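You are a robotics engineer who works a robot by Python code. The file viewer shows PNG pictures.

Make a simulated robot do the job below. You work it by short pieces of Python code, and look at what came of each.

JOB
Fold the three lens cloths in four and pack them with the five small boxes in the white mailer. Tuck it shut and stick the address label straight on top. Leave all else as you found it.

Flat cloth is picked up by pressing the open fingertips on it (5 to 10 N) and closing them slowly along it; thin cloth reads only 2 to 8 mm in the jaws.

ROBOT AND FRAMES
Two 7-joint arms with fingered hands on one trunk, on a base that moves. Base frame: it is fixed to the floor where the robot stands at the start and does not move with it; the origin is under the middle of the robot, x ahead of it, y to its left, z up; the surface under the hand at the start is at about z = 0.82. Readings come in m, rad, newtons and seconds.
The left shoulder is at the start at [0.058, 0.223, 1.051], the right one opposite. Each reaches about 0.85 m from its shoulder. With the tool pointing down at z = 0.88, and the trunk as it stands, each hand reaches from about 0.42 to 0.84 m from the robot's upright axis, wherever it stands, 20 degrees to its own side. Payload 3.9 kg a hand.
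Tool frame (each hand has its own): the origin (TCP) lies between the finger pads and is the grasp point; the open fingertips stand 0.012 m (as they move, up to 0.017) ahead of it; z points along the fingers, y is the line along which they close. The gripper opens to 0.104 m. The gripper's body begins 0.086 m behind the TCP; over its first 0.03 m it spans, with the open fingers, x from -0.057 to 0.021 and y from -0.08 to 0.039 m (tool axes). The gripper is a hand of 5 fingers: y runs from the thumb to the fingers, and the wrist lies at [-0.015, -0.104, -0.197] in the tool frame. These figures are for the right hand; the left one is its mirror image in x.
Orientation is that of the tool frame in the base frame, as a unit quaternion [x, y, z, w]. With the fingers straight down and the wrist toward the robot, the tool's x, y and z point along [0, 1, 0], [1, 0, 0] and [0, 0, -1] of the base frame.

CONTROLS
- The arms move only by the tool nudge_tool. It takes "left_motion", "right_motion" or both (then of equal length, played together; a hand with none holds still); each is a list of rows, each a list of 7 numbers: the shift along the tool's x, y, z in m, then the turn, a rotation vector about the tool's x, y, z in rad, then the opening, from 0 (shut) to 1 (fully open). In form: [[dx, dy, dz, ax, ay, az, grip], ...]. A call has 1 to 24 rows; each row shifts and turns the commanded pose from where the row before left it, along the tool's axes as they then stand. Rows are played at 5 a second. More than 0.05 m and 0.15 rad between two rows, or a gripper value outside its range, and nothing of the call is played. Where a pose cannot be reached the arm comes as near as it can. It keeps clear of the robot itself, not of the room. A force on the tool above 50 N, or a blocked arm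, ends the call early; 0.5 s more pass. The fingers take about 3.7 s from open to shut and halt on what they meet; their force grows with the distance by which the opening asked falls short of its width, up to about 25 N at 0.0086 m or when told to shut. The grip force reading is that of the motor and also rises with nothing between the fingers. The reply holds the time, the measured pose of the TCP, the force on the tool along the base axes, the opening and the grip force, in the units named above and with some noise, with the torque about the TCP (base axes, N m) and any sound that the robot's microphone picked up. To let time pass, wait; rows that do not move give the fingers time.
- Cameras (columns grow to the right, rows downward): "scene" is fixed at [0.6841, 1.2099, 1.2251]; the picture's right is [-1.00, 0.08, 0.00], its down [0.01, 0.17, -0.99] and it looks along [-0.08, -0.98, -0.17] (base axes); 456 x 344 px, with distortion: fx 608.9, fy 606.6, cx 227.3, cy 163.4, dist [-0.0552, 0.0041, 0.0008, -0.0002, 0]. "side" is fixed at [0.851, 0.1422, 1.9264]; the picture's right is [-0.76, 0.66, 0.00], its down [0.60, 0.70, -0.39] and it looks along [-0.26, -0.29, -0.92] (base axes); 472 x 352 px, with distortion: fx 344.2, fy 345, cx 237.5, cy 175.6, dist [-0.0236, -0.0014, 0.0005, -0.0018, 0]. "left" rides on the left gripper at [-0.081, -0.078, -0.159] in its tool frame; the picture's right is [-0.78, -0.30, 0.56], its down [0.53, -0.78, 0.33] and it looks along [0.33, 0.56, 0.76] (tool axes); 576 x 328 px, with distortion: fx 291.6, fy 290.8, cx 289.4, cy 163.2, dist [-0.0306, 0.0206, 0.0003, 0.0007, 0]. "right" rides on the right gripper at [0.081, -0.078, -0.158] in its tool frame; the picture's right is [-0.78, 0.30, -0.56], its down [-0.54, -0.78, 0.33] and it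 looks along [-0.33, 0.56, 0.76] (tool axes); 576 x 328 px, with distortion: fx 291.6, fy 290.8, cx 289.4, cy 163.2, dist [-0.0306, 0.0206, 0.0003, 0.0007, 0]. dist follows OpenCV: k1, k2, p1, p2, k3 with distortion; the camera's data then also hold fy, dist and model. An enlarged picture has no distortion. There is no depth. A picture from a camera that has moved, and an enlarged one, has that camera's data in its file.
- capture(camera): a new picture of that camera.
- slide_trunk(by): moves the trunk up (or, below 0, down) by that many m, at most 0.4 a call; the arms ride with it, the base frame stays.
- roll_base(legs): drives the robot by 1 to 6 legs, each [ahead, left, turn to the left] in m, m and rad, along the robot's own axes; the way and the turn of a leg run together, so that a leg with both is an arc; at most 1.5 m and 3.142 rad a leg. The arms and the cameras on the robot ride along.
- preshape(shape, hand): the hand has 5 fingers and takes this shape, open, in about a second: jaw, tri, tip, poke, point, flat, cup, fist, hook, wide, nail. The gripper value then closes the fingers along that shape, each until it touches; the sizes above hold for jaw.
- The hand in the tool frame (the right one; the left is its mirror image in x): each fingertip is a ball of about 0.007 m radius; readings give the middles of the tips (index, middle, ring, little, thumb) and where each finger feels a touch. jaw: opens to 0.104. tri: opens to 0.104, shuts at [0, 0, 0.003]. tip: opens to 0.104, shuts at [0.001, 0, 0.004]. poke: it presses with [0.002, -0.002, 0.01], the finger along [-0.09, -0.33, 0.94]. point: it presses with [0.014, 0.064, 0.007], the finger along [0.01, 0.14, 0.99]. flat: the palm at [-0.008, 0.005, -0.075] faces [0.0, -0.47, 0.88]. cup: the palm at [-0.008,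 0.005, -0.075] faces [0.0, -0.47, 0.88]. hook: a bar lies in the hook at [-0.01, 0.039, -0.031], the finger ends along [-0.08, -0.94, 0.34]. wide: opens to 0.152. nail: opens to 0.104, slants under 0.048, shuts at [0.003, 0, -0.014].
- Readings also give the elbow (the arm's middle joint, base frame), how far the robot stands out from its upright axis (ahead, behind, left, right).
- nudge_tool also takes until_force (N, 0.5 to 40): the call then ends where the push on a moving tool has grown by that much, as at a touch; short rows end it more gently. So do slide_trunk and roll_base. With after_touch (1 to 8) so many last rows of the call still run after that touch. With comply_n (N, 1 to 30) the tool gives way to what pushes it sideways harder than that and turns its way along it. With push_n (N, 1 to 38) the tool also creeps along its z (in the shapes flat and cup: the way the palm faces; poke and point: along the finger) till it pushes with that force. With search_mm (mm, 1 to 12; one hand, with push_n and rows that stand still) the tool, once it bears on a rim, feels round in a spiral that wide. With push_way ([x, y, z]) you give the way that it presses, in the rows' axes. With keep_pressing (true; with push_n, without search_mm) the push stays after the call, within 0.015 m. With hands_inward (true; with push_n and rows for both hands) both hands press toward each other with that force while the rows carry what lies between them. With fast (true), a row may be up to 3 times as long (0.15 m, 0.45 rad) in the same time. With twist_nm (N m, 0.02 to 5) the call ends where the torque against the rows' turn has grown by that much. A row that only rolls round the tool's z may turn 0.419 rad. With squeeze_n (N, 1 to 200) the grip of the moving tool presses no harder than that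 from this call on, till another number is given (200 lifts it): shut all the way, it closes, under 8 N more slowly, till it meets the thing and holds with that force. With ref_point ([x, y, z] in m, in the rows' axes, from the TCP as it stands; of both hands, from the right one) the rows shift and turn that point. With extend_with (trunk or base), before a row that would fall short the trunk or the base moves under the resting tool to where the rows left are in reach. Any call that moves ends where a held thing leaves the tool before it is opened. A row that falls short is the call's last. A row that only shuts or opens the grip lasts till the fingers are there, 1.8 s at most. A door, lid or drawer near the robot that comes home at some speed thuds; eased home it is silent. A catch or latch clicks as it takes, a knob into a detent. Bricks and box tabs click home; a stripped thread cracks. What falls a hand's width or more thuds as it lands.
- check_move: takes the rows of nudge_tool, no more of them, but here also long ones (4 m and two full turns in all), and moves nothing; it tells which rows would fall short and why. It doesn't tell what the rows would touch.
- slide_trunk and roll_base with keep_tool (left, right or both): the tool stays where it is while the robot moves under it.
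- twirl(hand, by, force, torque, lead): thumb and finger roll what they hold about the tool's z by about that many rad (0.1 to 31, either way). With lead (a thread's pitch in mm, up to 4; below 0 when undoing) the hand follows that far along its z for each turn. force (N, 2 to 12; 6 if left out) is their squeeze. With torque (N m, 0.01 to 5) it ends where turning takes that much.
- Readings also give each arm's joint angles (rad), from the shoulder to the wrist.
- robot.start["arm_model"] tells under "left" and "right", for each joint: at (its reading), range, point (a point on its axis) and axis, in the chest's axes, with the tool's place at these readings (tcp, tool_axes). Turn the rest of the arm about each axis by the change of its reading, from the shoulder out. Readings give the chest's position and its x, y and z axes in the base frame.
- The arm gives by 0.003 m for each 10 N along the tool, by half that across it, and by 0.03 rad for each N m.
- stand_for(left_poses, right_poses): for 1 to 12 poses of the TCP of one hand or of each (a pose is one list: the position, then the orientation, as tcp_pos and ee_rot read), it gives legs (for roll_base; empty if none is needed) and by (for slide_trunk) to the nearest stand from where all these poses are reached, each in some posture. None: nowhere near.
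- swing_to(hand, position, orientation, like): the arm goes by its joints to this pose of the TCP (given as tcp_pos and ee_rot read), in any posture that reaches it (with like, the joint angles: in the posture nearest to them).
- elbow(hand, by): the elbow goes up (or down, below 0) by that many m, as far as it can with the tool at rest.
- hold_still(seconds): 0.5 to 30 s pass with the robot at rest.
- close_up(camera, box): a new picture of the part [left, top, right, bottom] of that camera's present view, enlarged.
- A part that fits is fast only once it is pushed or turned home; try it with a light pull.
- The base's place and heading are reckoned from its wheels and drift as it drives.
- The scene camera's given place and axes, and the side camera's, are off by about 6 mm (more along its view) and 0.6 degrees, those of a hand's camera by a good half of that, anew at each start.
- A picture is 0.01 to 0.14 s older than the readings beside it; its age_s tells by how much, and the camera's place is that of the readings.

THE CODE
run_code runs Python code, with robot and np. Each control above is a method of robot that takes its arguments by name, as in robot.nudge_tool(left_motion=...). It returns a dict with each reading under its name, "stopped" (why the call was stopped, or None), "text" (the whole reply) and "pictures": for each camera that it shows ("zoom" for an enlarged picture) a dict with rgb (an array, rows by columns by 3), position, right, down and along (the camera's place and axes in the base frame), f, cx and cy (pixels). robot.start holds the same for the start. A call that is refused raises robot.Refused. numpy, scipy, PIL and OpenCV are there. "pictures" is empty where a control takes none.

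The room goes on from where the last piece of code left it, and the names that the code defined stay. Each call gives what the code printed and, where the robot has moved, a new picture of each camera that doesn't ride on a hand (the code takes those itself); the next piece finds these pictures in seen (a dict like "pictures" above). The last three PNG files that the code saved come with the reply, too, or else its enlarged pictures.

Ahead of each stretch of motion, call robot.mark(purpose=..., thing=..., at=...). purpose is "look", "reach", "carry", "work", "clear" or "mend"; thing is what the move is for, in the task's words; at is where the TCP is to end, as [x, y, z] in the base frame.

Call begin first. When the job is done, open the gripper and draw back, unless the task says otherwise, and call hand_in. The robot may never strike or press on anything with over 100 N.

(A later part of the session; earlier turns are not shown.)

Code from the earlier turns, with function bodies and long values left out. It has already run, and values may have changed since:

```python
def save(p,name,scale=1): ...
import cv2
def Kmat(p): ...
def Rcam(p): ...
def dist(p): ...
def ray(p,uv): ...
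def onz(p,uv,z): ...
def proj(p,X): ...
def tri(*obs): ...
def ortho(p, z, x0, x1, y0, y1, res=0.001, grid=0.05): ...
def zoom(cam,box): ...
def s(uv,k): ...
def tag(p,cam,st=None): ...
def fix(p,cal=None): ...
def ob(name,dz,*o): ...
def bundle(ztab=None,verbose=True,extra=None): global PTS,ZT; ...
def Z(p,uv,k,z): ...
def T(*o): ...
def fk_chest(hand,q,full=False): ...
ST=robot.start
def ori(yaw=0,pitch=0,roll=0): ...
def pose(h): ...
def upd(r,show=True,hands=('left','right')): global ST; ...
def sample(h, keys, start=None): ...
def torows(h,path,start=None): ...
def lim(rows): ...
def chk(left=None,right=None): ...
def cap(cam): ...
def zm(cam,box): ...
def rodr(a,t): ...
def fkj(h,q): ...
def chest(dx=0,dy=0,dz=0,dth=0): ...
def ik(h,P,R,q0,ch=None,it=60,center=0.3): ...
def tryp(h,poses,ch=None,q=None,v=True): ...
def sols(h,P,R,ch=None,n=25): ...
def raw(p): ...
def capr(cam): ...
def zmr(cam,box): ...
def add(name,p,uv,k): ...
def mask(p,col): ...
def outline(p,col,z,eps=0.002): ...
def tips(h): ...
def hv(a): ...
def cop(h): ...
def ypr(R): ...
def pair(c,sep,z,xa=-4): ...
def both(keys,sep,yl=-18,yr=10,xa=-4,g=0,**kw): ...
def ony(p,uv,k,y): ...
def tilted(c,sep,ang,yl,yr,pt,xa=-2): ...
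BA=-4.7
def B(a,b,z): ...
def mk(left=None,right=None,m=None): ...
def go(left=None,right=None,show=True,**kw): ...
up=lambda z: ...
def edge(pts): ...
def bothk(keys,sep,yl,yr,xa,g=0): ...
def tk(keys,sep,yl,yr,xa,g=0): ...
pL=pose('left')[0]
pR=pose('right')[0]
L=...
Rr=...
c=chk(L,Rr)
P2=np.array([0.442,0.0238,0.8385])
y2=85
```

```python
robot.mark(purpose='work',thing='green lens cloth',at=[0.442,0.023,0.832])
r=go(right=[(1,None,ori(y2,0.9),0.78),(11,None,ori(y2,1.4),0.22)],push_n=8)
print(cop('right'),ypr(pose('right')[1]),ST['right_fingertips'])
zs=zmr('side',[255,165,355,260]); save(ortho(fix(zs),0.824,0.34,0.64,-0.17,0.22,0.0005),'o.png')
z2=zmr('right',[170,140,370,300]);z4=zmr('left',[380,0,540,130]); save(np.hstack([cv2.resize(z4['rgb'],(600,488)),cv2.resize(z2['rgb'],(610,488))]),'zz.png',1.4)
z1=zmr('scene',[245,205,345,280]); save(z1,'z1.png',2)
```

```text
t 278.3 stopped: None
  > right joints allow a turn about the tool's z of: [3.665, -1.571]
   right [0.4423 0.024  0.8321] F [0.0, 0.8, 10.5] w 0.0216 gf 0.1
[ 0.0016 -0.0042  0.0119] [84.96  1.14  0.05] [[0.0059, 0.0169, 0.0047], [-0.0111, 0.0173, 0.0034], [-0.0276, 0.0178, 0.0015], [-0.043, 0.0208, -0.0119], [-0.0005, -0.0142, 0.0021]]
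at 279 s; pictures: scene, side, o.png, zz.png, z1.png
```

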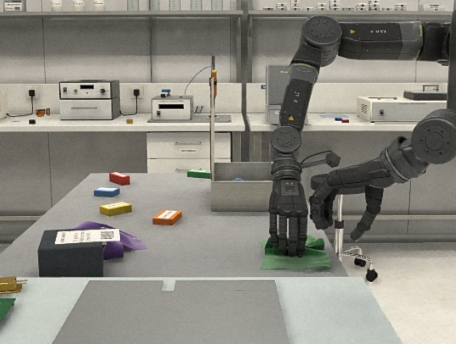

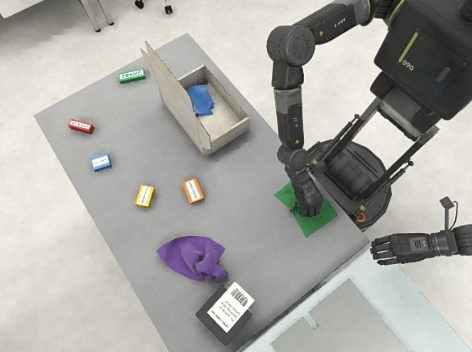

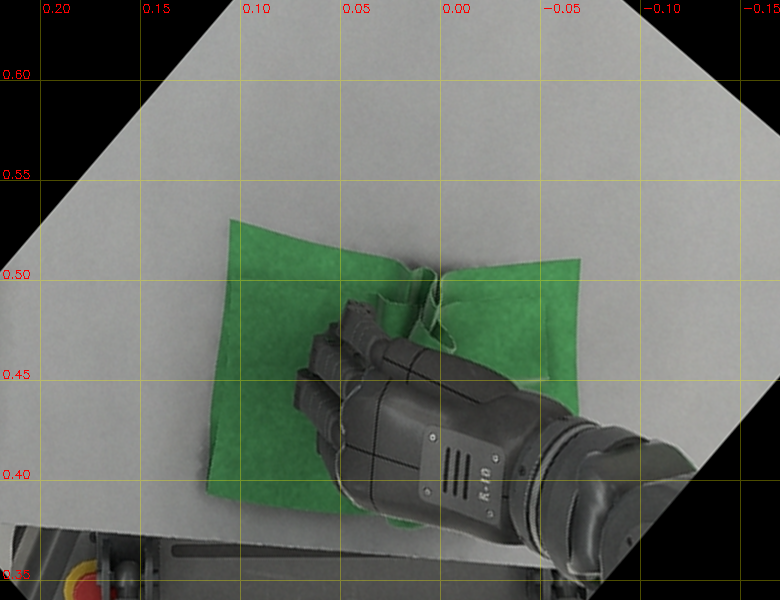

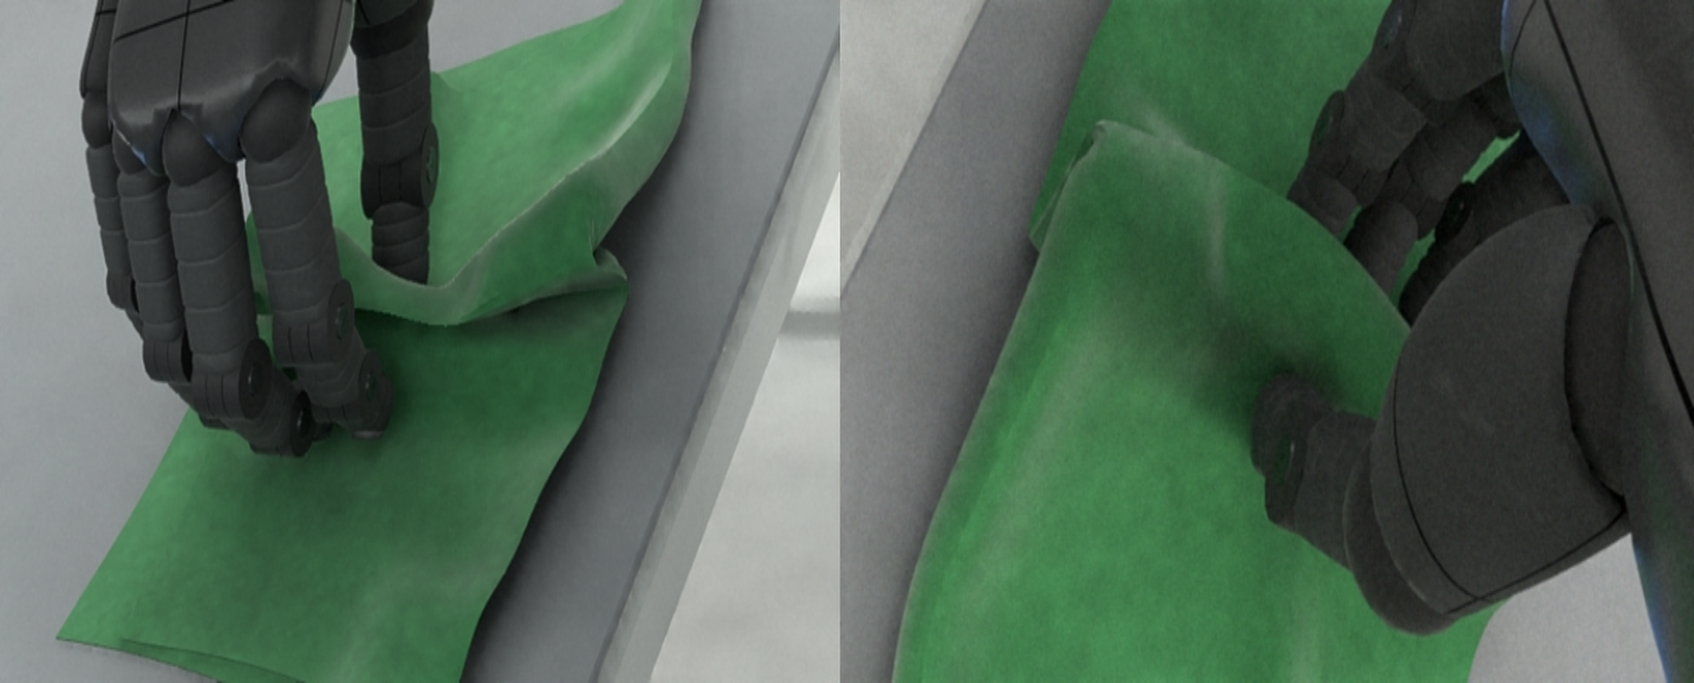

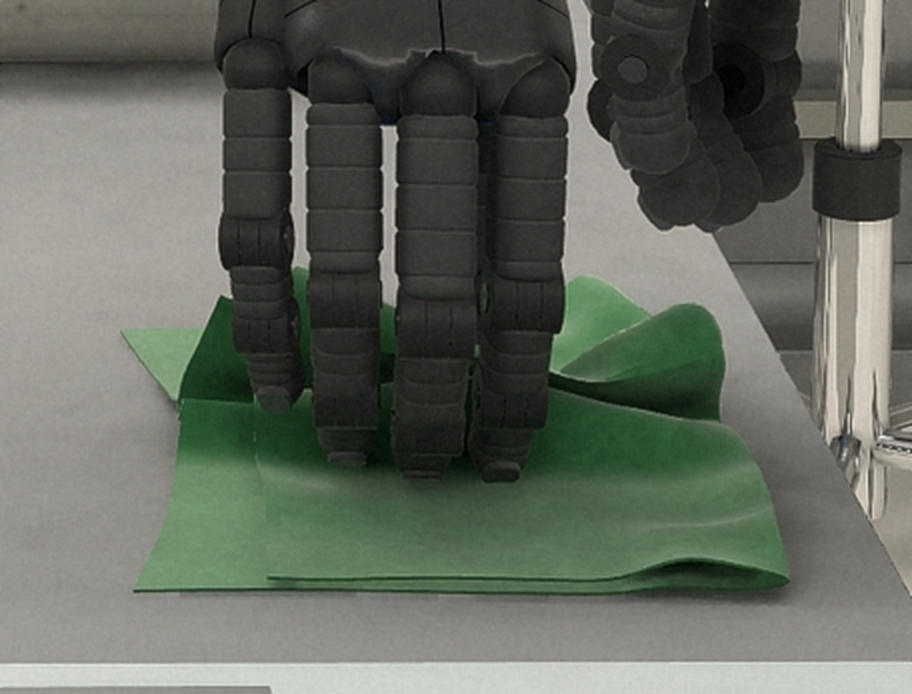

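```python
r=go(right=[(6,None,ori(y2,2.6),0.0),(2,None,None,0)],push_n=6)
print(cop('right'),ypr(pose('right')[1]),ST['right_fingertips'])
zs=zmr('side',[255,165,355,260]); save(ortho(fix(zs),0.824,0.34,0.64,-0.17,0.22,0.0005),'o.png')
z2=zmr('right',[170,140,370,300]);z4=zmr('left',[380,0,540,130]); save(np.hstack([cv2.resize(z4['rgb'],(600,488)),cv2.resize(z2['rgb'],(610,488))]),'zz.png',1.4)
z1=zmr('scene',[245,205,345,280]); save(z1,'z1.png',2)
```

```text
t 280.7 stopped: None
  > right joints allow a turn about the tool's z of: [3.491, -1.571]
   right [0.4418 0.0231 0.8315] F [-0.5, 0.0, 6.9] w 0.0083 gf 18.3
[-0.0015  0.0097  0.0125] [85.18  2.85  0.35] [[0.006, 0.0096, 0.0042], [-0.0125, 0.01, 0.0033], [-0.0281, 0.0064, 0.0011], [-0.0425, 0.0089, -0.012], [0.0017, -0.0051, -0.0003]]
at 281 s; pictures: scene, side, o.png, zz.png, z1.png
```

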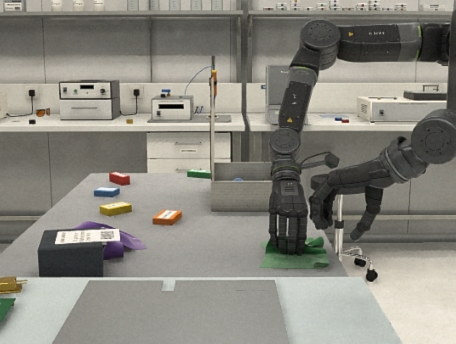

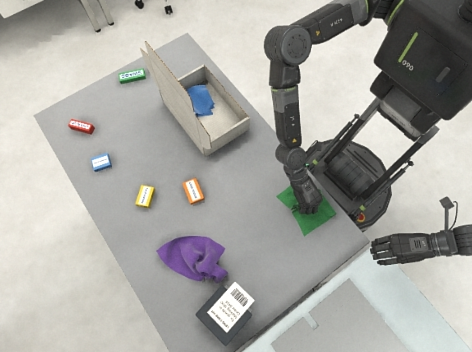

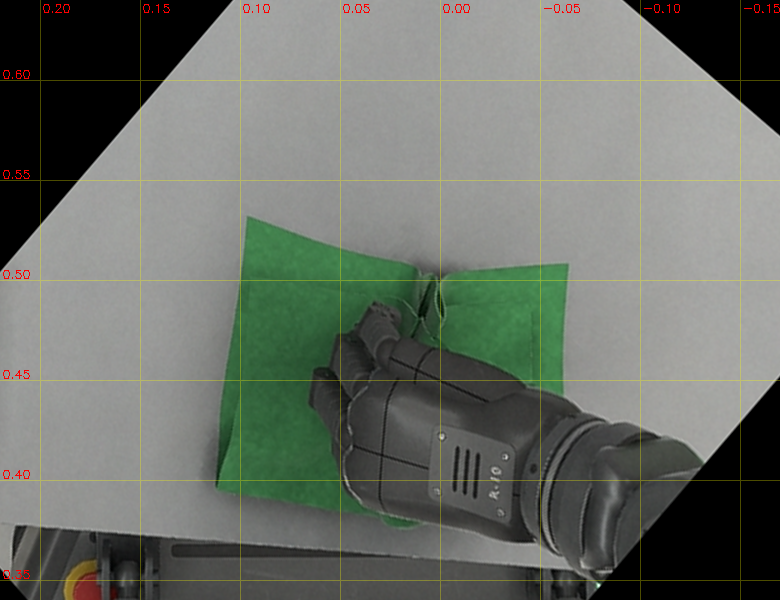

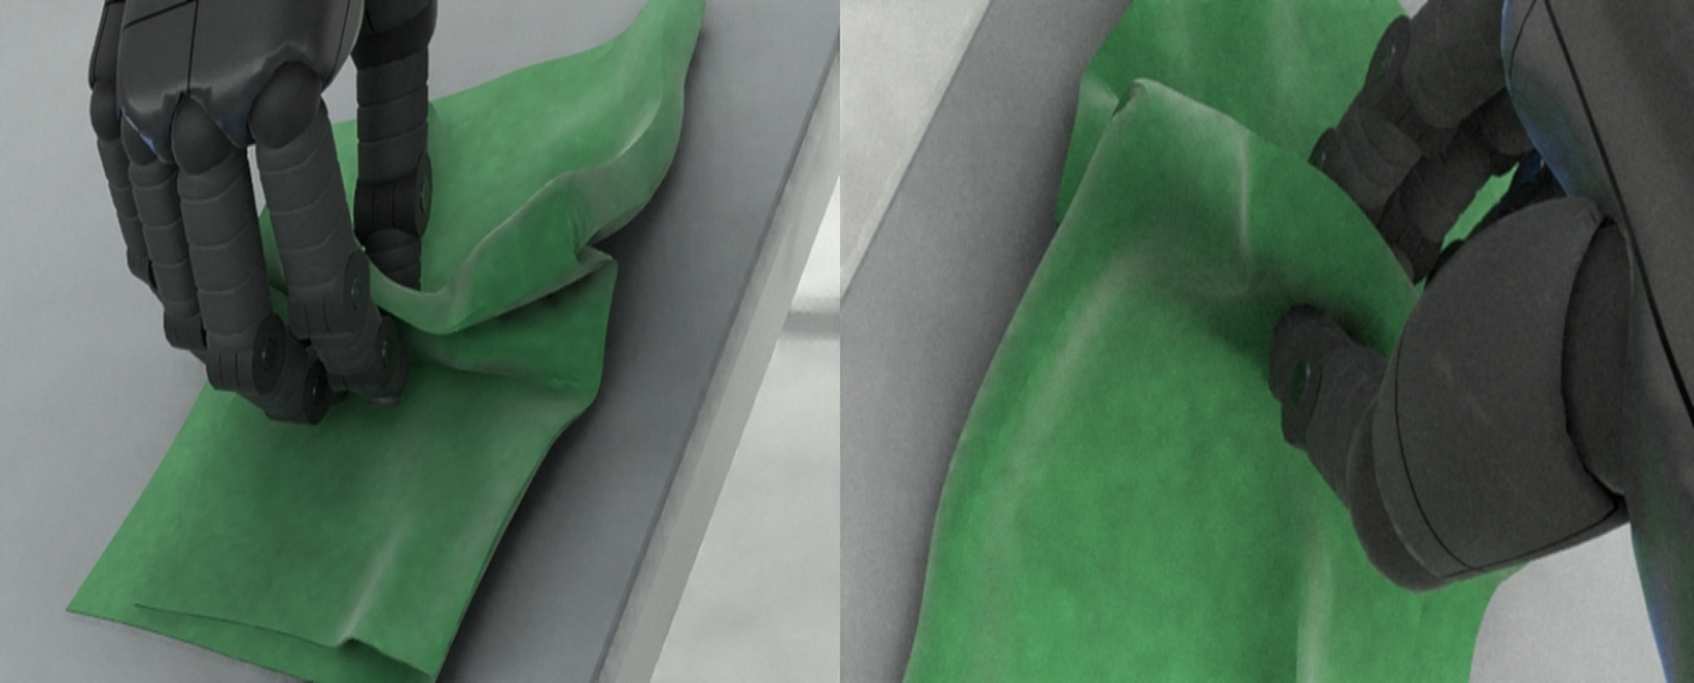

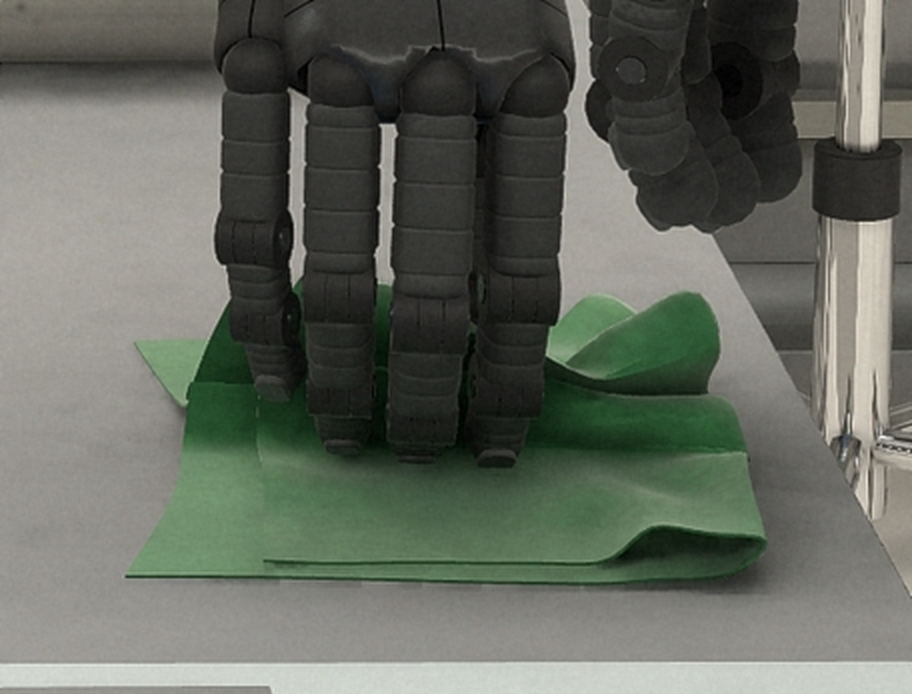

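```python
p=pose('right')[0]
r=go(right=[(2,np.r_[p[:2],0.838],ori(y2,3),0),(5,np.r_[p[:2],0.885],ori(y2,3),0)])
zs=zmr('side',[255,165,355,260]); save(ortho(fix(zs),0.824,0.34,0.64,-0.17,0.22,0.0005),'o.png')
z2=zmr('right',[140,130,370,328]);z4=zmr('left',[380,0,540,130]); save(np.hstack([cv2.resize(z4['rgb'],(600,488)),cv2.resize(z2['rgb'],(567,488))]),'zz.png',1.4)
z1=zmr('scene',[245,200,345,275]); save(z1,'z1.png',2)
```

```text
t 282.5 stopped: None
  > right joints allow a turn about the tool's z of: [3.316, -6.283]
   right [0.4416 0.0225 0.8819] F [-0.1, 0.0, -0.1] w 0.007 gf 18.2
   off target right [-0.0002 -0.0006 -0.0031] 0.009
at 283 s; pictures: scene, side, o.png, zz.png, z1.png
```

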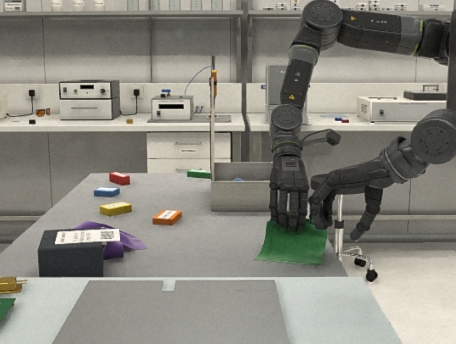

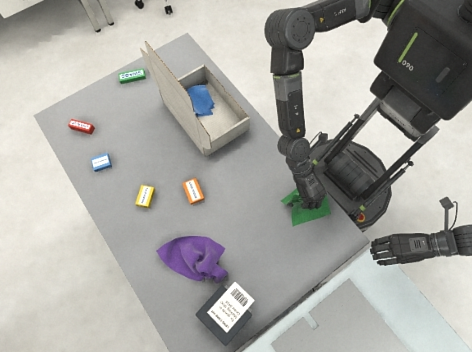

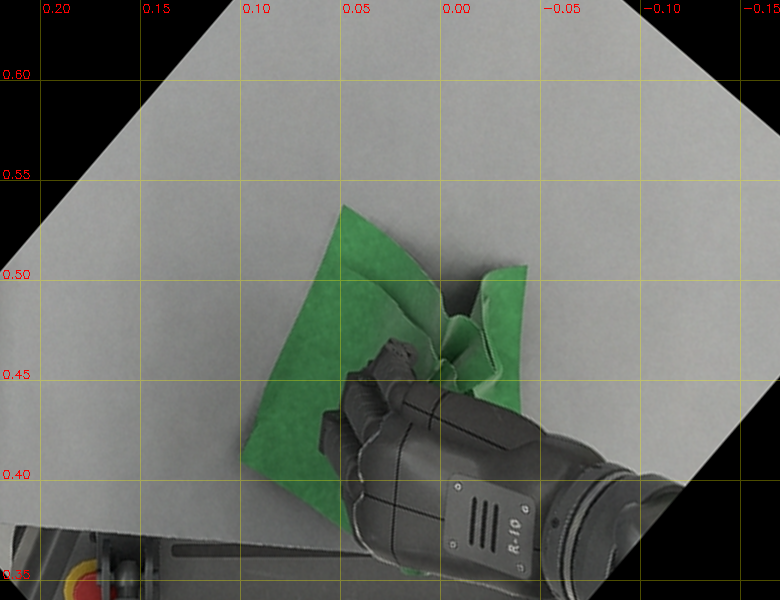

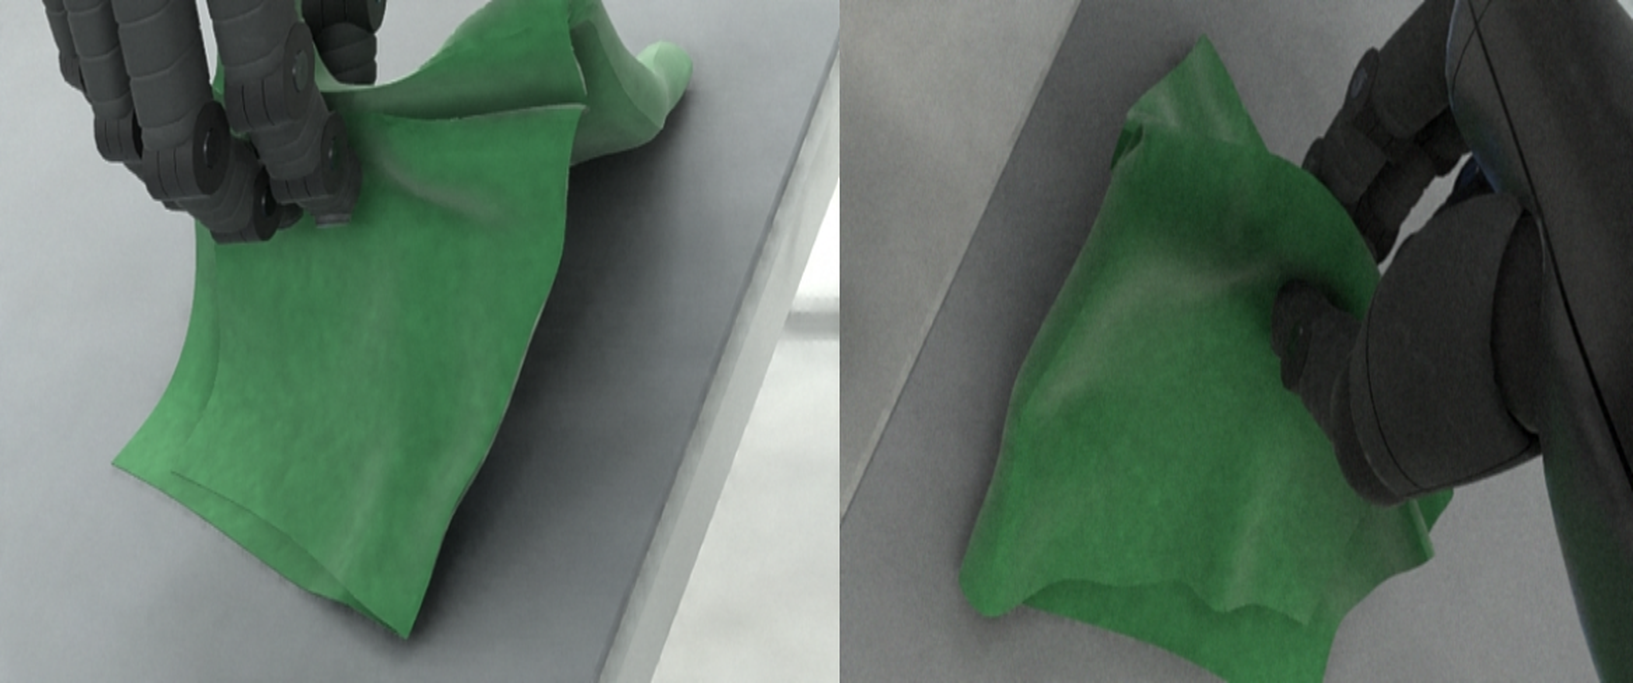

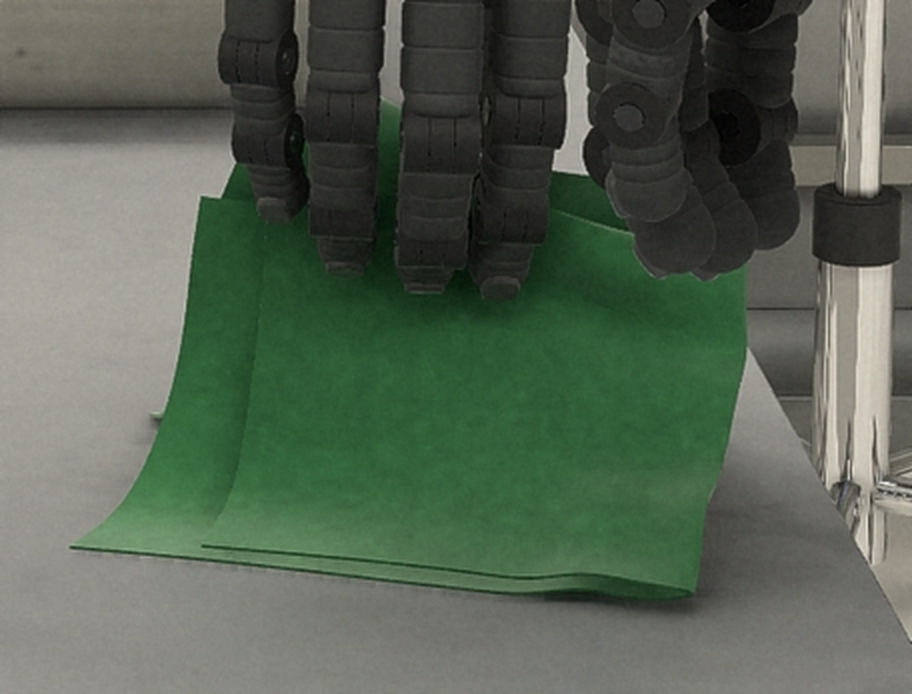

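```python
bb=0.062
path=[(4,np.array([0.44,0.0,0.97]),ori(78,3),0),(7,np.array([0.39,-0.22,1.02]),ori(30,3),0),(5,B(-0.135,bb,1.01),ori(BA,2),0),(2,B(-0.14,bb,0.96),ori(BA,2),0)]
c=chk(right=path)
if 'every row is in reach' in c['text']:
    robot.mark(purpose='carry',thing='green lens cloth',at=B(0.0,bb,0.84).round(3).tolist())
    r=go(right=path)
    print(ST['right_joint angles'])
    sc=capr('scene'); uv=proj(fix(sc),pose('right')[0])[0]
    z1=zmr('scene',[int(uv[0]-45),int(uv[1]-22),int(uv[0]+45),int(uv[1]+46)]); save(z1,'z1.png',2)
    pr=capr('right'); save(pr,'r.png',2)
    ps=capr('side'); uv=proj(fix(ps),pose('right')[0]-[0,0,0.03])[0]
    z2=zmr('side',[int(uv[0]-40),int(uv[1]-30),int(uv[0]+40),int(uv[1]+30)]); save(z2,'z2.png',2)
```

```text
rows right 18 max step 0.048 turn 0.121
every row is in reach
right fingertips at the last pose, as now bent (base frame): [[0.362, -0.395, 0.956], [0.36, -0.41, 0.957], [0.354, -0.427, 0.96], [0.354, -0.442, 0.972], [0.347, -0.397, 0.958]]
t 289.9 stopped: None
  > right joints allow a turn about the tool's z of: [0.175, -6.283]
   right [ 0.352  -0.3987  0.9605] F [0.0, 0.1, 0.1] w 0.0069 gf 18.0
[0.059, 0.262, 0.581, 2.253, -2.667, 1.765, 2.941]
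at 291 s; pictures: scene, side, z1.png, r.png, z2.png
```

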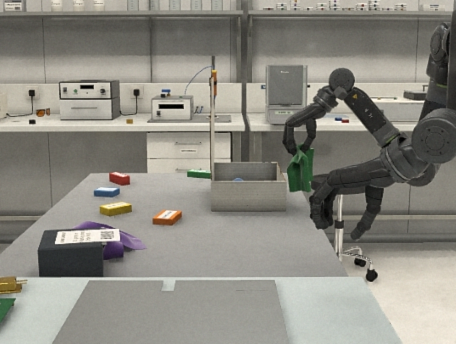

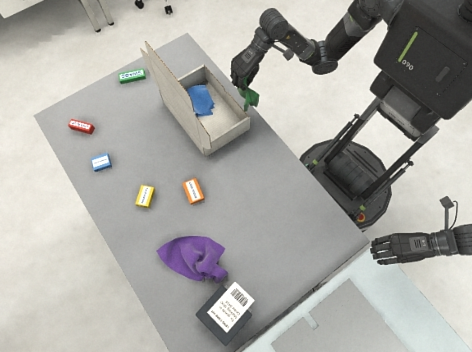

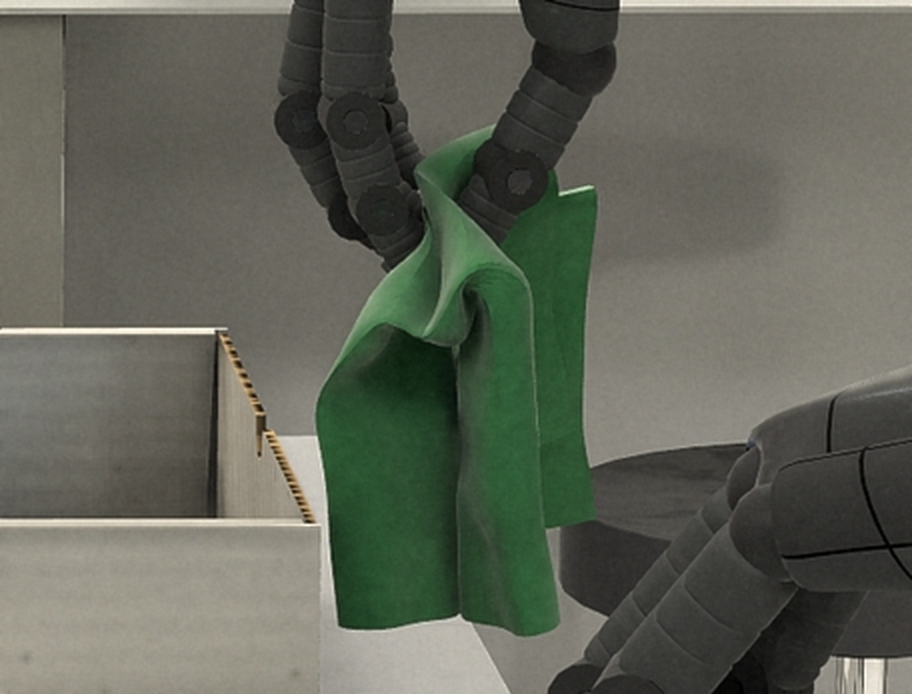

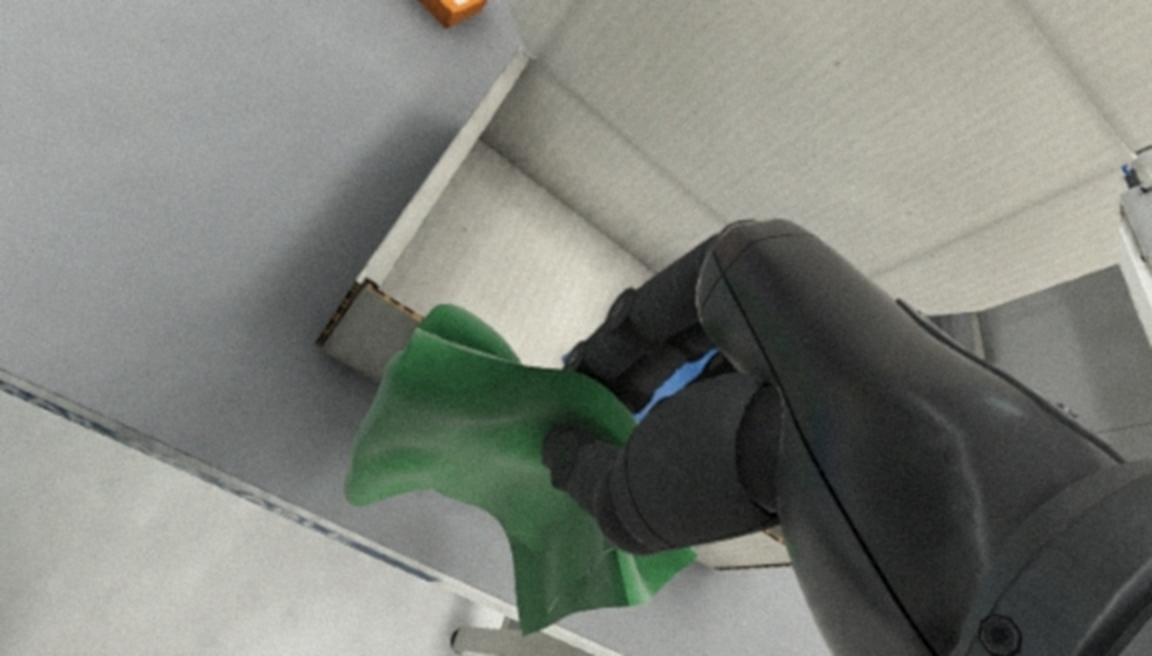

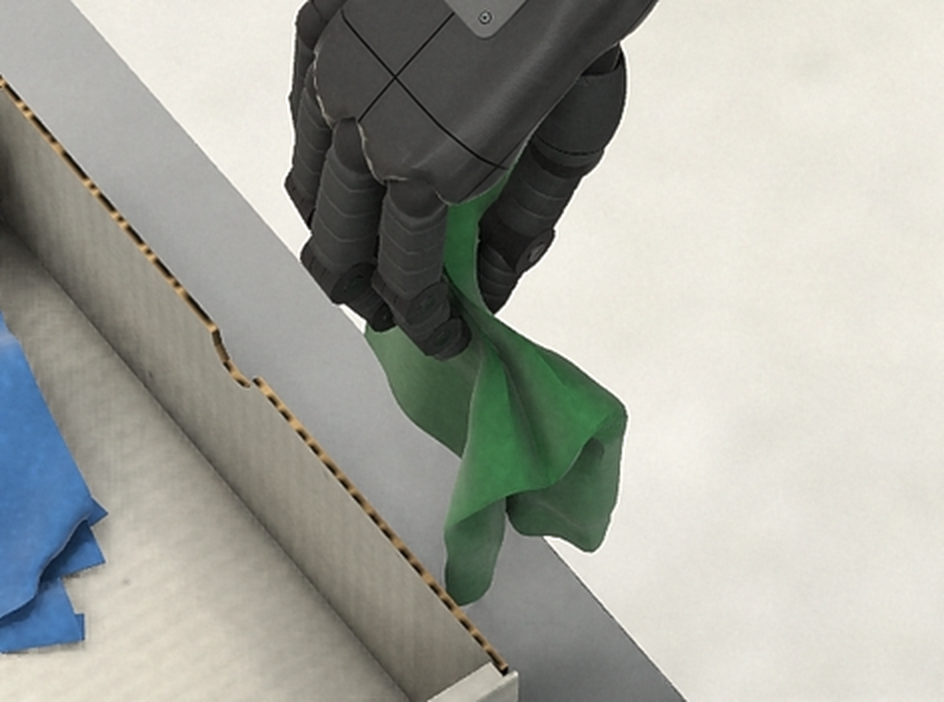

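```python
print([ (j['range']) for j in robot.start['arm_model']['right']['joints']] if 'joints' in robot.start['arm_model']['right'] else robot.start['arm_model']['right'])
print(ST['right_elbow'])
Rb=ori(BA,2)
p1=[(2,B(-0.125,bb,0.936),Rb,0),(4,B(-0.062,bb,0.928),Rb,0),(3,B(-0.038,bb,0.876),ori(BA,0),0),(2,B(-0.02,bb,0.852),ori(BA,-4),0),(2,B(0.005,bb,0.841),ori(BA,-8),0)]
c=chk(right=p1)
print(tryp('right',[(p,R) for n,p,R,g in p1]))
```

```text
{'at': [0.31817, 2.10138, 0.2412, 2.25514, 1.76575, -1.04912, 0.82816], 'range': [[-1.15192, 2.96706], [-0.40143, 2.56563], [-2.56563, 2.56563], [0.03491, 2.51327], [-2.86234, 2.86234], [-2.00713, 2.00713], [-3.00197, 3.00197]], 'point': [[0.0399, -0.1539, 0.0005], [0.0399, -0.2234, 0.0005], [0.0243, -0.3082, 0.0477], [0.0052, -0.5036, 0.1679], [0.0876, -0.4537, 0.1897], [0.2449, -0.3223, 0.2069], [0.2848, -0.3223, 0.1691]], 'axis': [[0.0001, -1.0, -0.0004], [-0.9498, 0.0001, -0.3128], [-0.1583, -0.8627, 0.4804], [-0.4889, 0.4911, 0.7209], [0.7648, 0.6389, 0.0834], [0.5064, -0.676, 0.5353], [0.7265, 0.0002, -0.6871]], 'slides': [False, False, False, False, False, False, False], 'tcp': [0.3807, -0.3072, 0.0298], 'tool_axes': [[-0.0003, 1.0, 0.0], [0.986, 0.0003, 0.1667], [0.1667, 0.0, -0.986]]}
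[0.045, -0.318, 0.939]
  rows right 13 max step 0.022 turn 0.035
every row is in reach
right fingertips at the last pose, as now bent (base frame): [[0.507, -0.407, 0.835], [0.505, -0.422, 0.836], [0.5, -0.439, 0.839], [0.503, -0.454, 0.851], [0.493, -0.409, 0.841]]
right [ 0.369 -0.401  0.936] err 0.000 marg 0.13 [ 0.09  0.19  0.58  2.17 -2.73  1.69  2.85] elbow [ 0.05 -0.29  0.93]
right [ 0.431 -0.406  0.928] err 0.000 marg 0.07 [ 0.22  0.24  0.47  1.96 -2.79  1.6   2.88] elbow [ 0.09 -0.31  0.95]
right [ 0.455 -0.408  0.876] err 0.000 marg 0.08 [ 0.2   0.28  0.38  1.78 -2.78  1.43  2.92] elbow [ 0.09 -0.32  0.95]
right [ 0.473 -0.41   0.852] err 0.000 marg 0.04 [ 0.27  0.29  0.33  1.63 -2.82  1.41  2.92] elbow [ 0.11 -0.32  0.96]
right [ 0.498 -0.412  0.841] err 0.000 marg 0.03 [ 0.37  0.36  0.21  1.45 -2.8   1.39  2.98] elbow [ 0.14 -0.34  0.97]
(np.float64(0.0), np.float64(0.03))
at 291 s; pictures: scene, side
```

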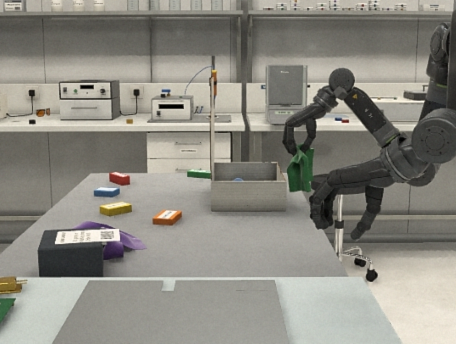

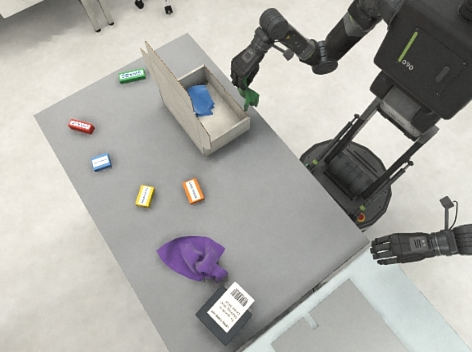

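```python
r=go(right=p1)
print(ST['right_joint angles'])
z1=zmr('side',[192,88,252,140]); save(z1,'z1.png',2)
pr=capr('right'); save(pr,'r.png',2)
save(ortho(fix(pr),0.83,0.38,0.62,-0.56,-0.30,0.0004),'o.png')
```

```text
t 293.7 stopped: None
  > right joints allow a turn about the tool's z of: [0.0, -1.396]
   right [ 0.4987 -0.411   0.8399] F [0.4, 0.0, 0.0] w 0.0069 gf 17.7
[0.389, 0.291, 0.291, 1.452, -2.861, 1.417, 2.904]
at 294 s; pictures: scene, side, z1.png, r.png, o.png
```

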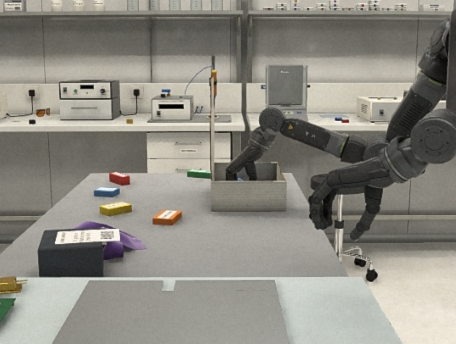

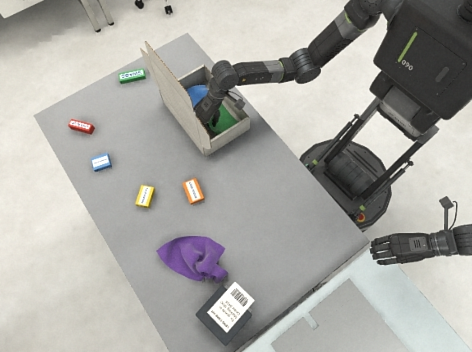

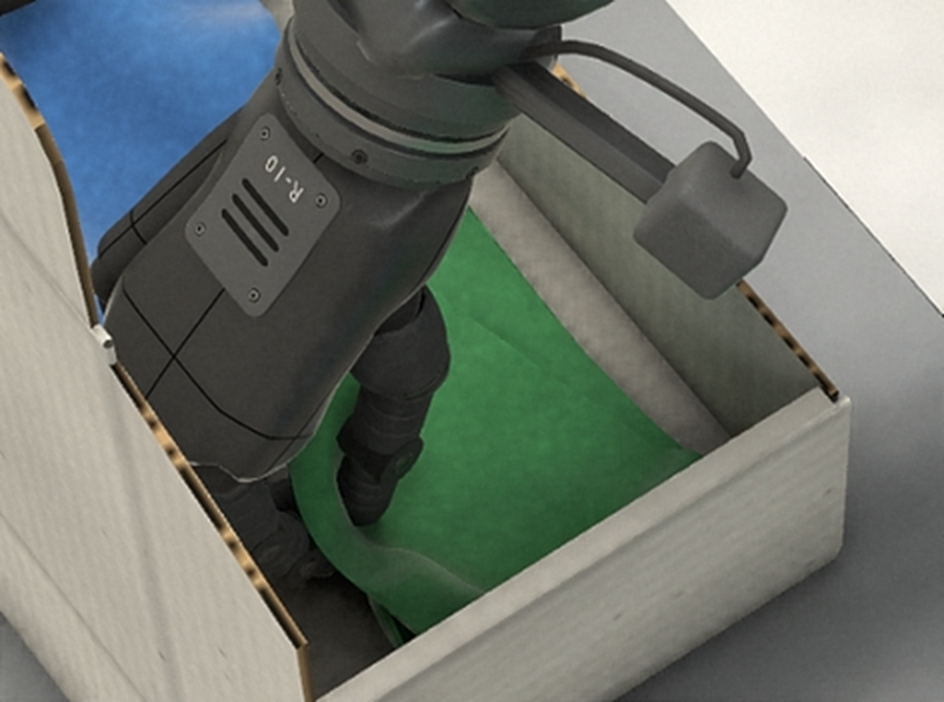

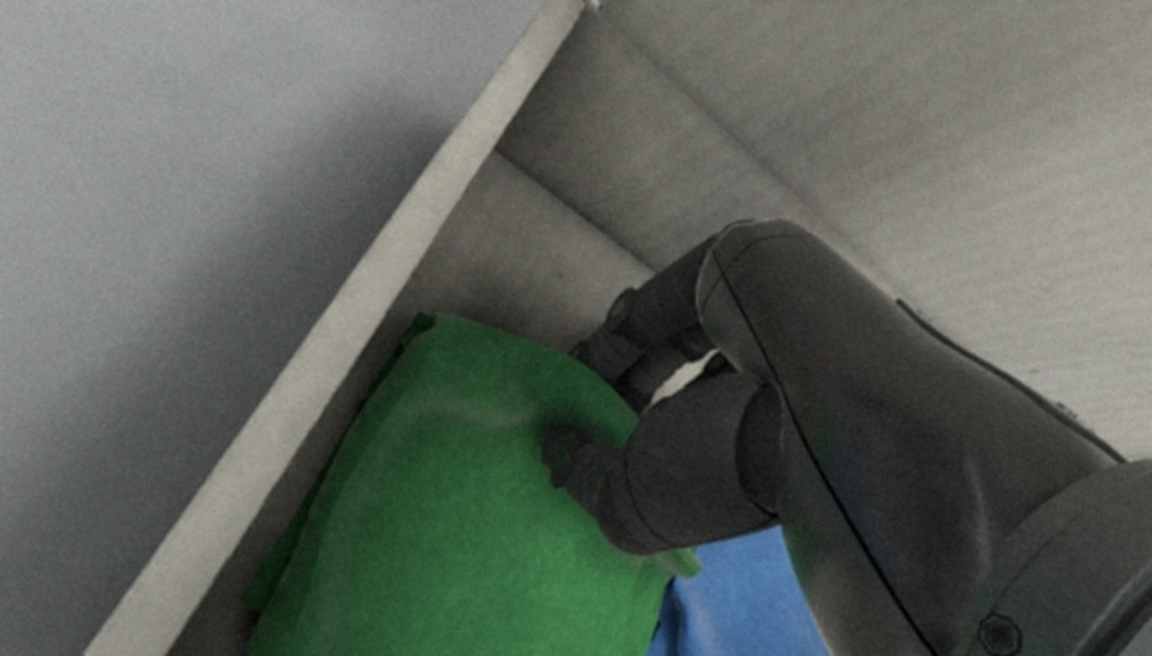

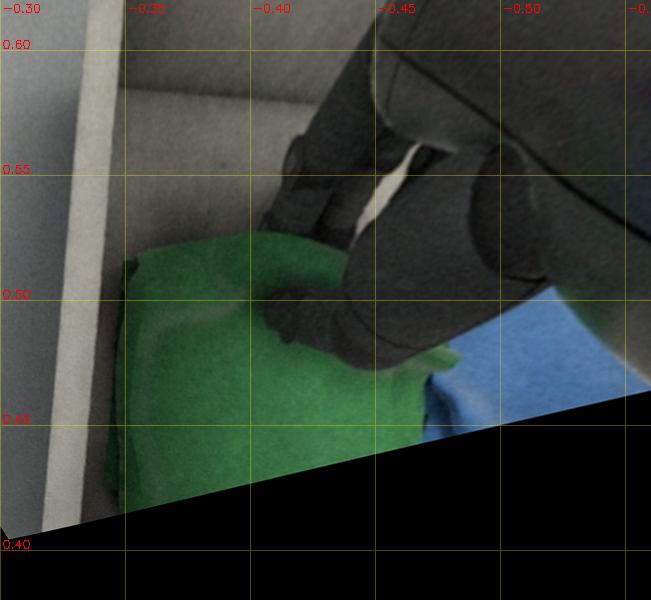

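```python
b2=0.059
p2=[(2,B(0.012,b2,0.840),ori(BA,0),0),(3,B(0.017,b2,0.846),ori(BA,10),0.22),(3,B(0.034,b2,0.854),ori(BA,22),0.4),(2,B(0.052,b2,0.853),ori(BA,25),0.4),(2,B(0.045,b2,0.885),ori(BA,24),0.4),(4,B(-0.02,b2+0.01,0.975),ori(BA,15),0.4)]
c=chk(right=p2)
if 'every row is in reach' in c['text']:
    robot.mark(purpose='clear',thing='green lens cloth',at=B(-0.02,b2+0.01,0.975).round(3).tolist())
    r=go(right=p2)
    print(ST['right_joint angles'])
    z1=zmr('side',[182,80,252,140]); save(z1,'z1.png',2)
    pr=capr('right'); save(pr,'r.png',2)
    save(ortho(fix(pr),0.83,0.38,0.62,-0.56,-0.30,0.0004),'o.png')
```

```text
rows right 16 max step 0.035 turn 0.071
every row is in reach
right fingertips at the last pose, as now bent (base frame): [[0.484, -0.399, 0.974], [0.481, -0.414, 0.975], [0.475, -0.431, 0.977], [0.473, -0.446, 0.989], [0.468, -0.401, 0.973]]
t 297.6 stopped: None
  > right joints allow a turn about the tool's z of: [0.0, -6.283]
   right [ 0.473  -0.4024  0.9761] F [-0.6, 0.0, 0.0] w 0.0423 gf 0.1
[0.227, 0.274, 0.431, 1.998, -2.728, 1.415, 2.943]
at 298 s; pictures: scene, side, z1.png, r.png, o.png
```

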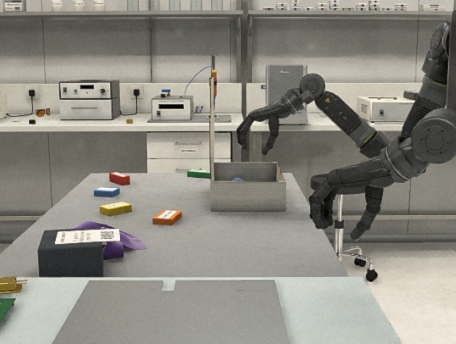

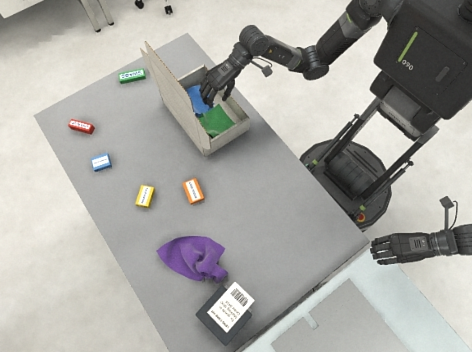

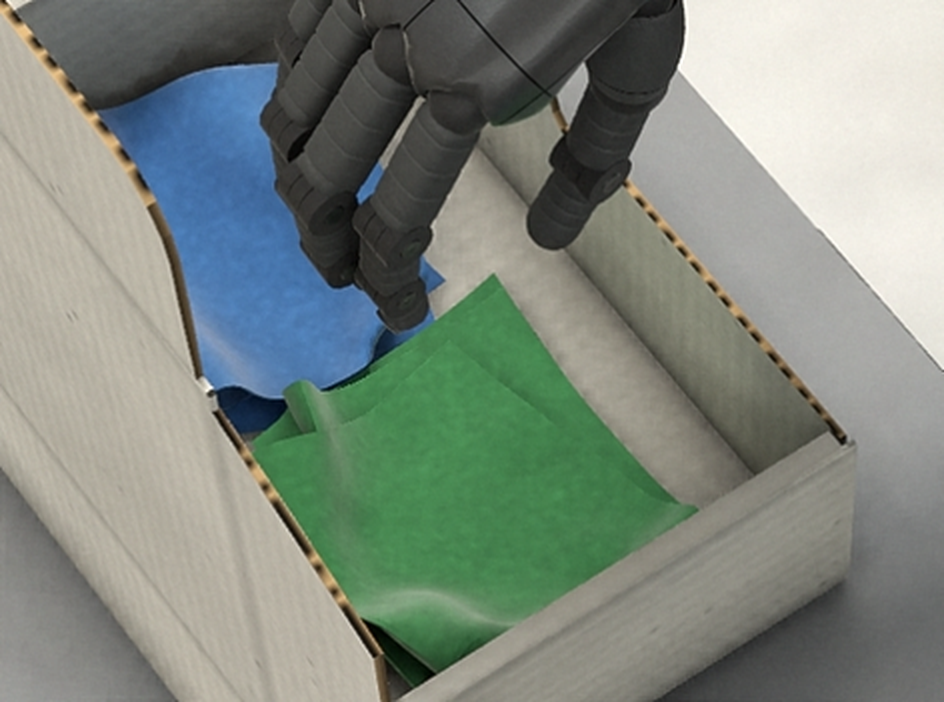

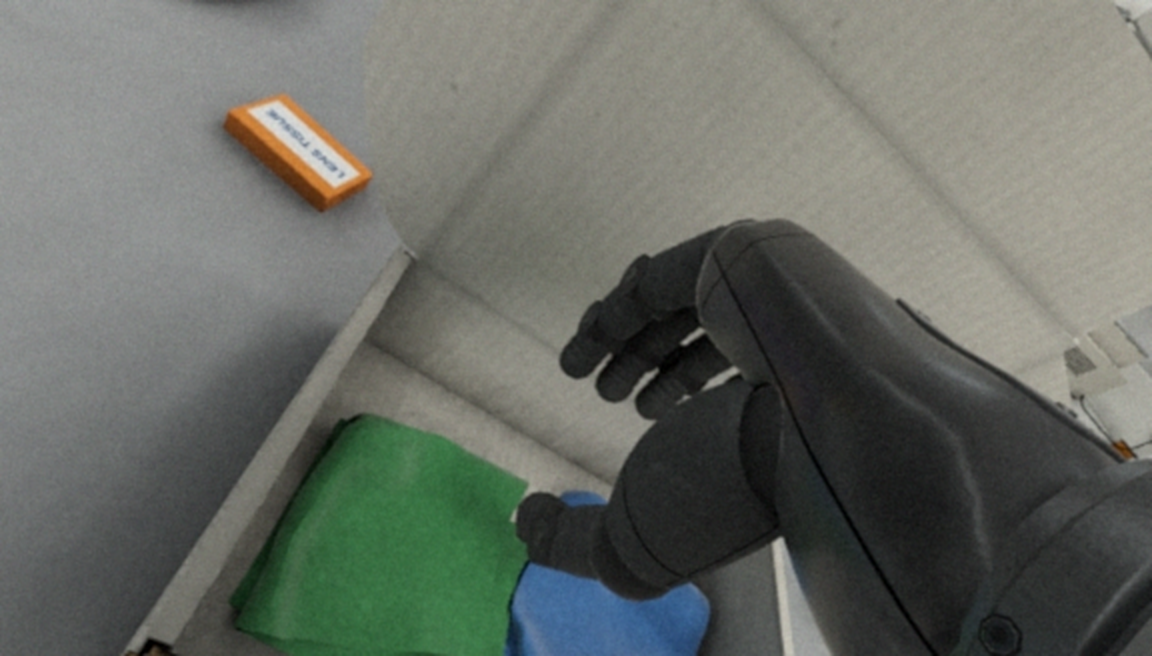

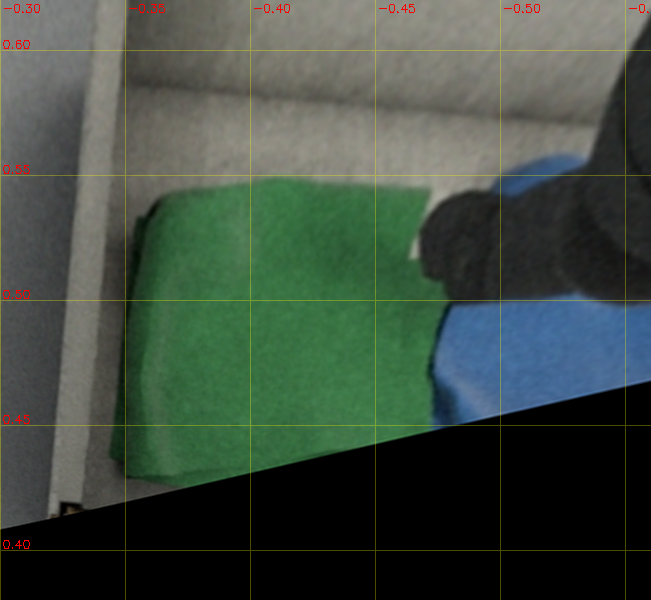

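```python
zs=zmr('side',[148,222,238,290]); save(zs,'z1.png',2)
zc=zmr('scene',[70,205,160,272]); save(zc,'z2.png',2)
zl=zmr('left',[245,5,330,90]); save(zl,'z3.png',2)
```

```text
at 298 s; pictures: z1.png, z2.png, z3.png
```

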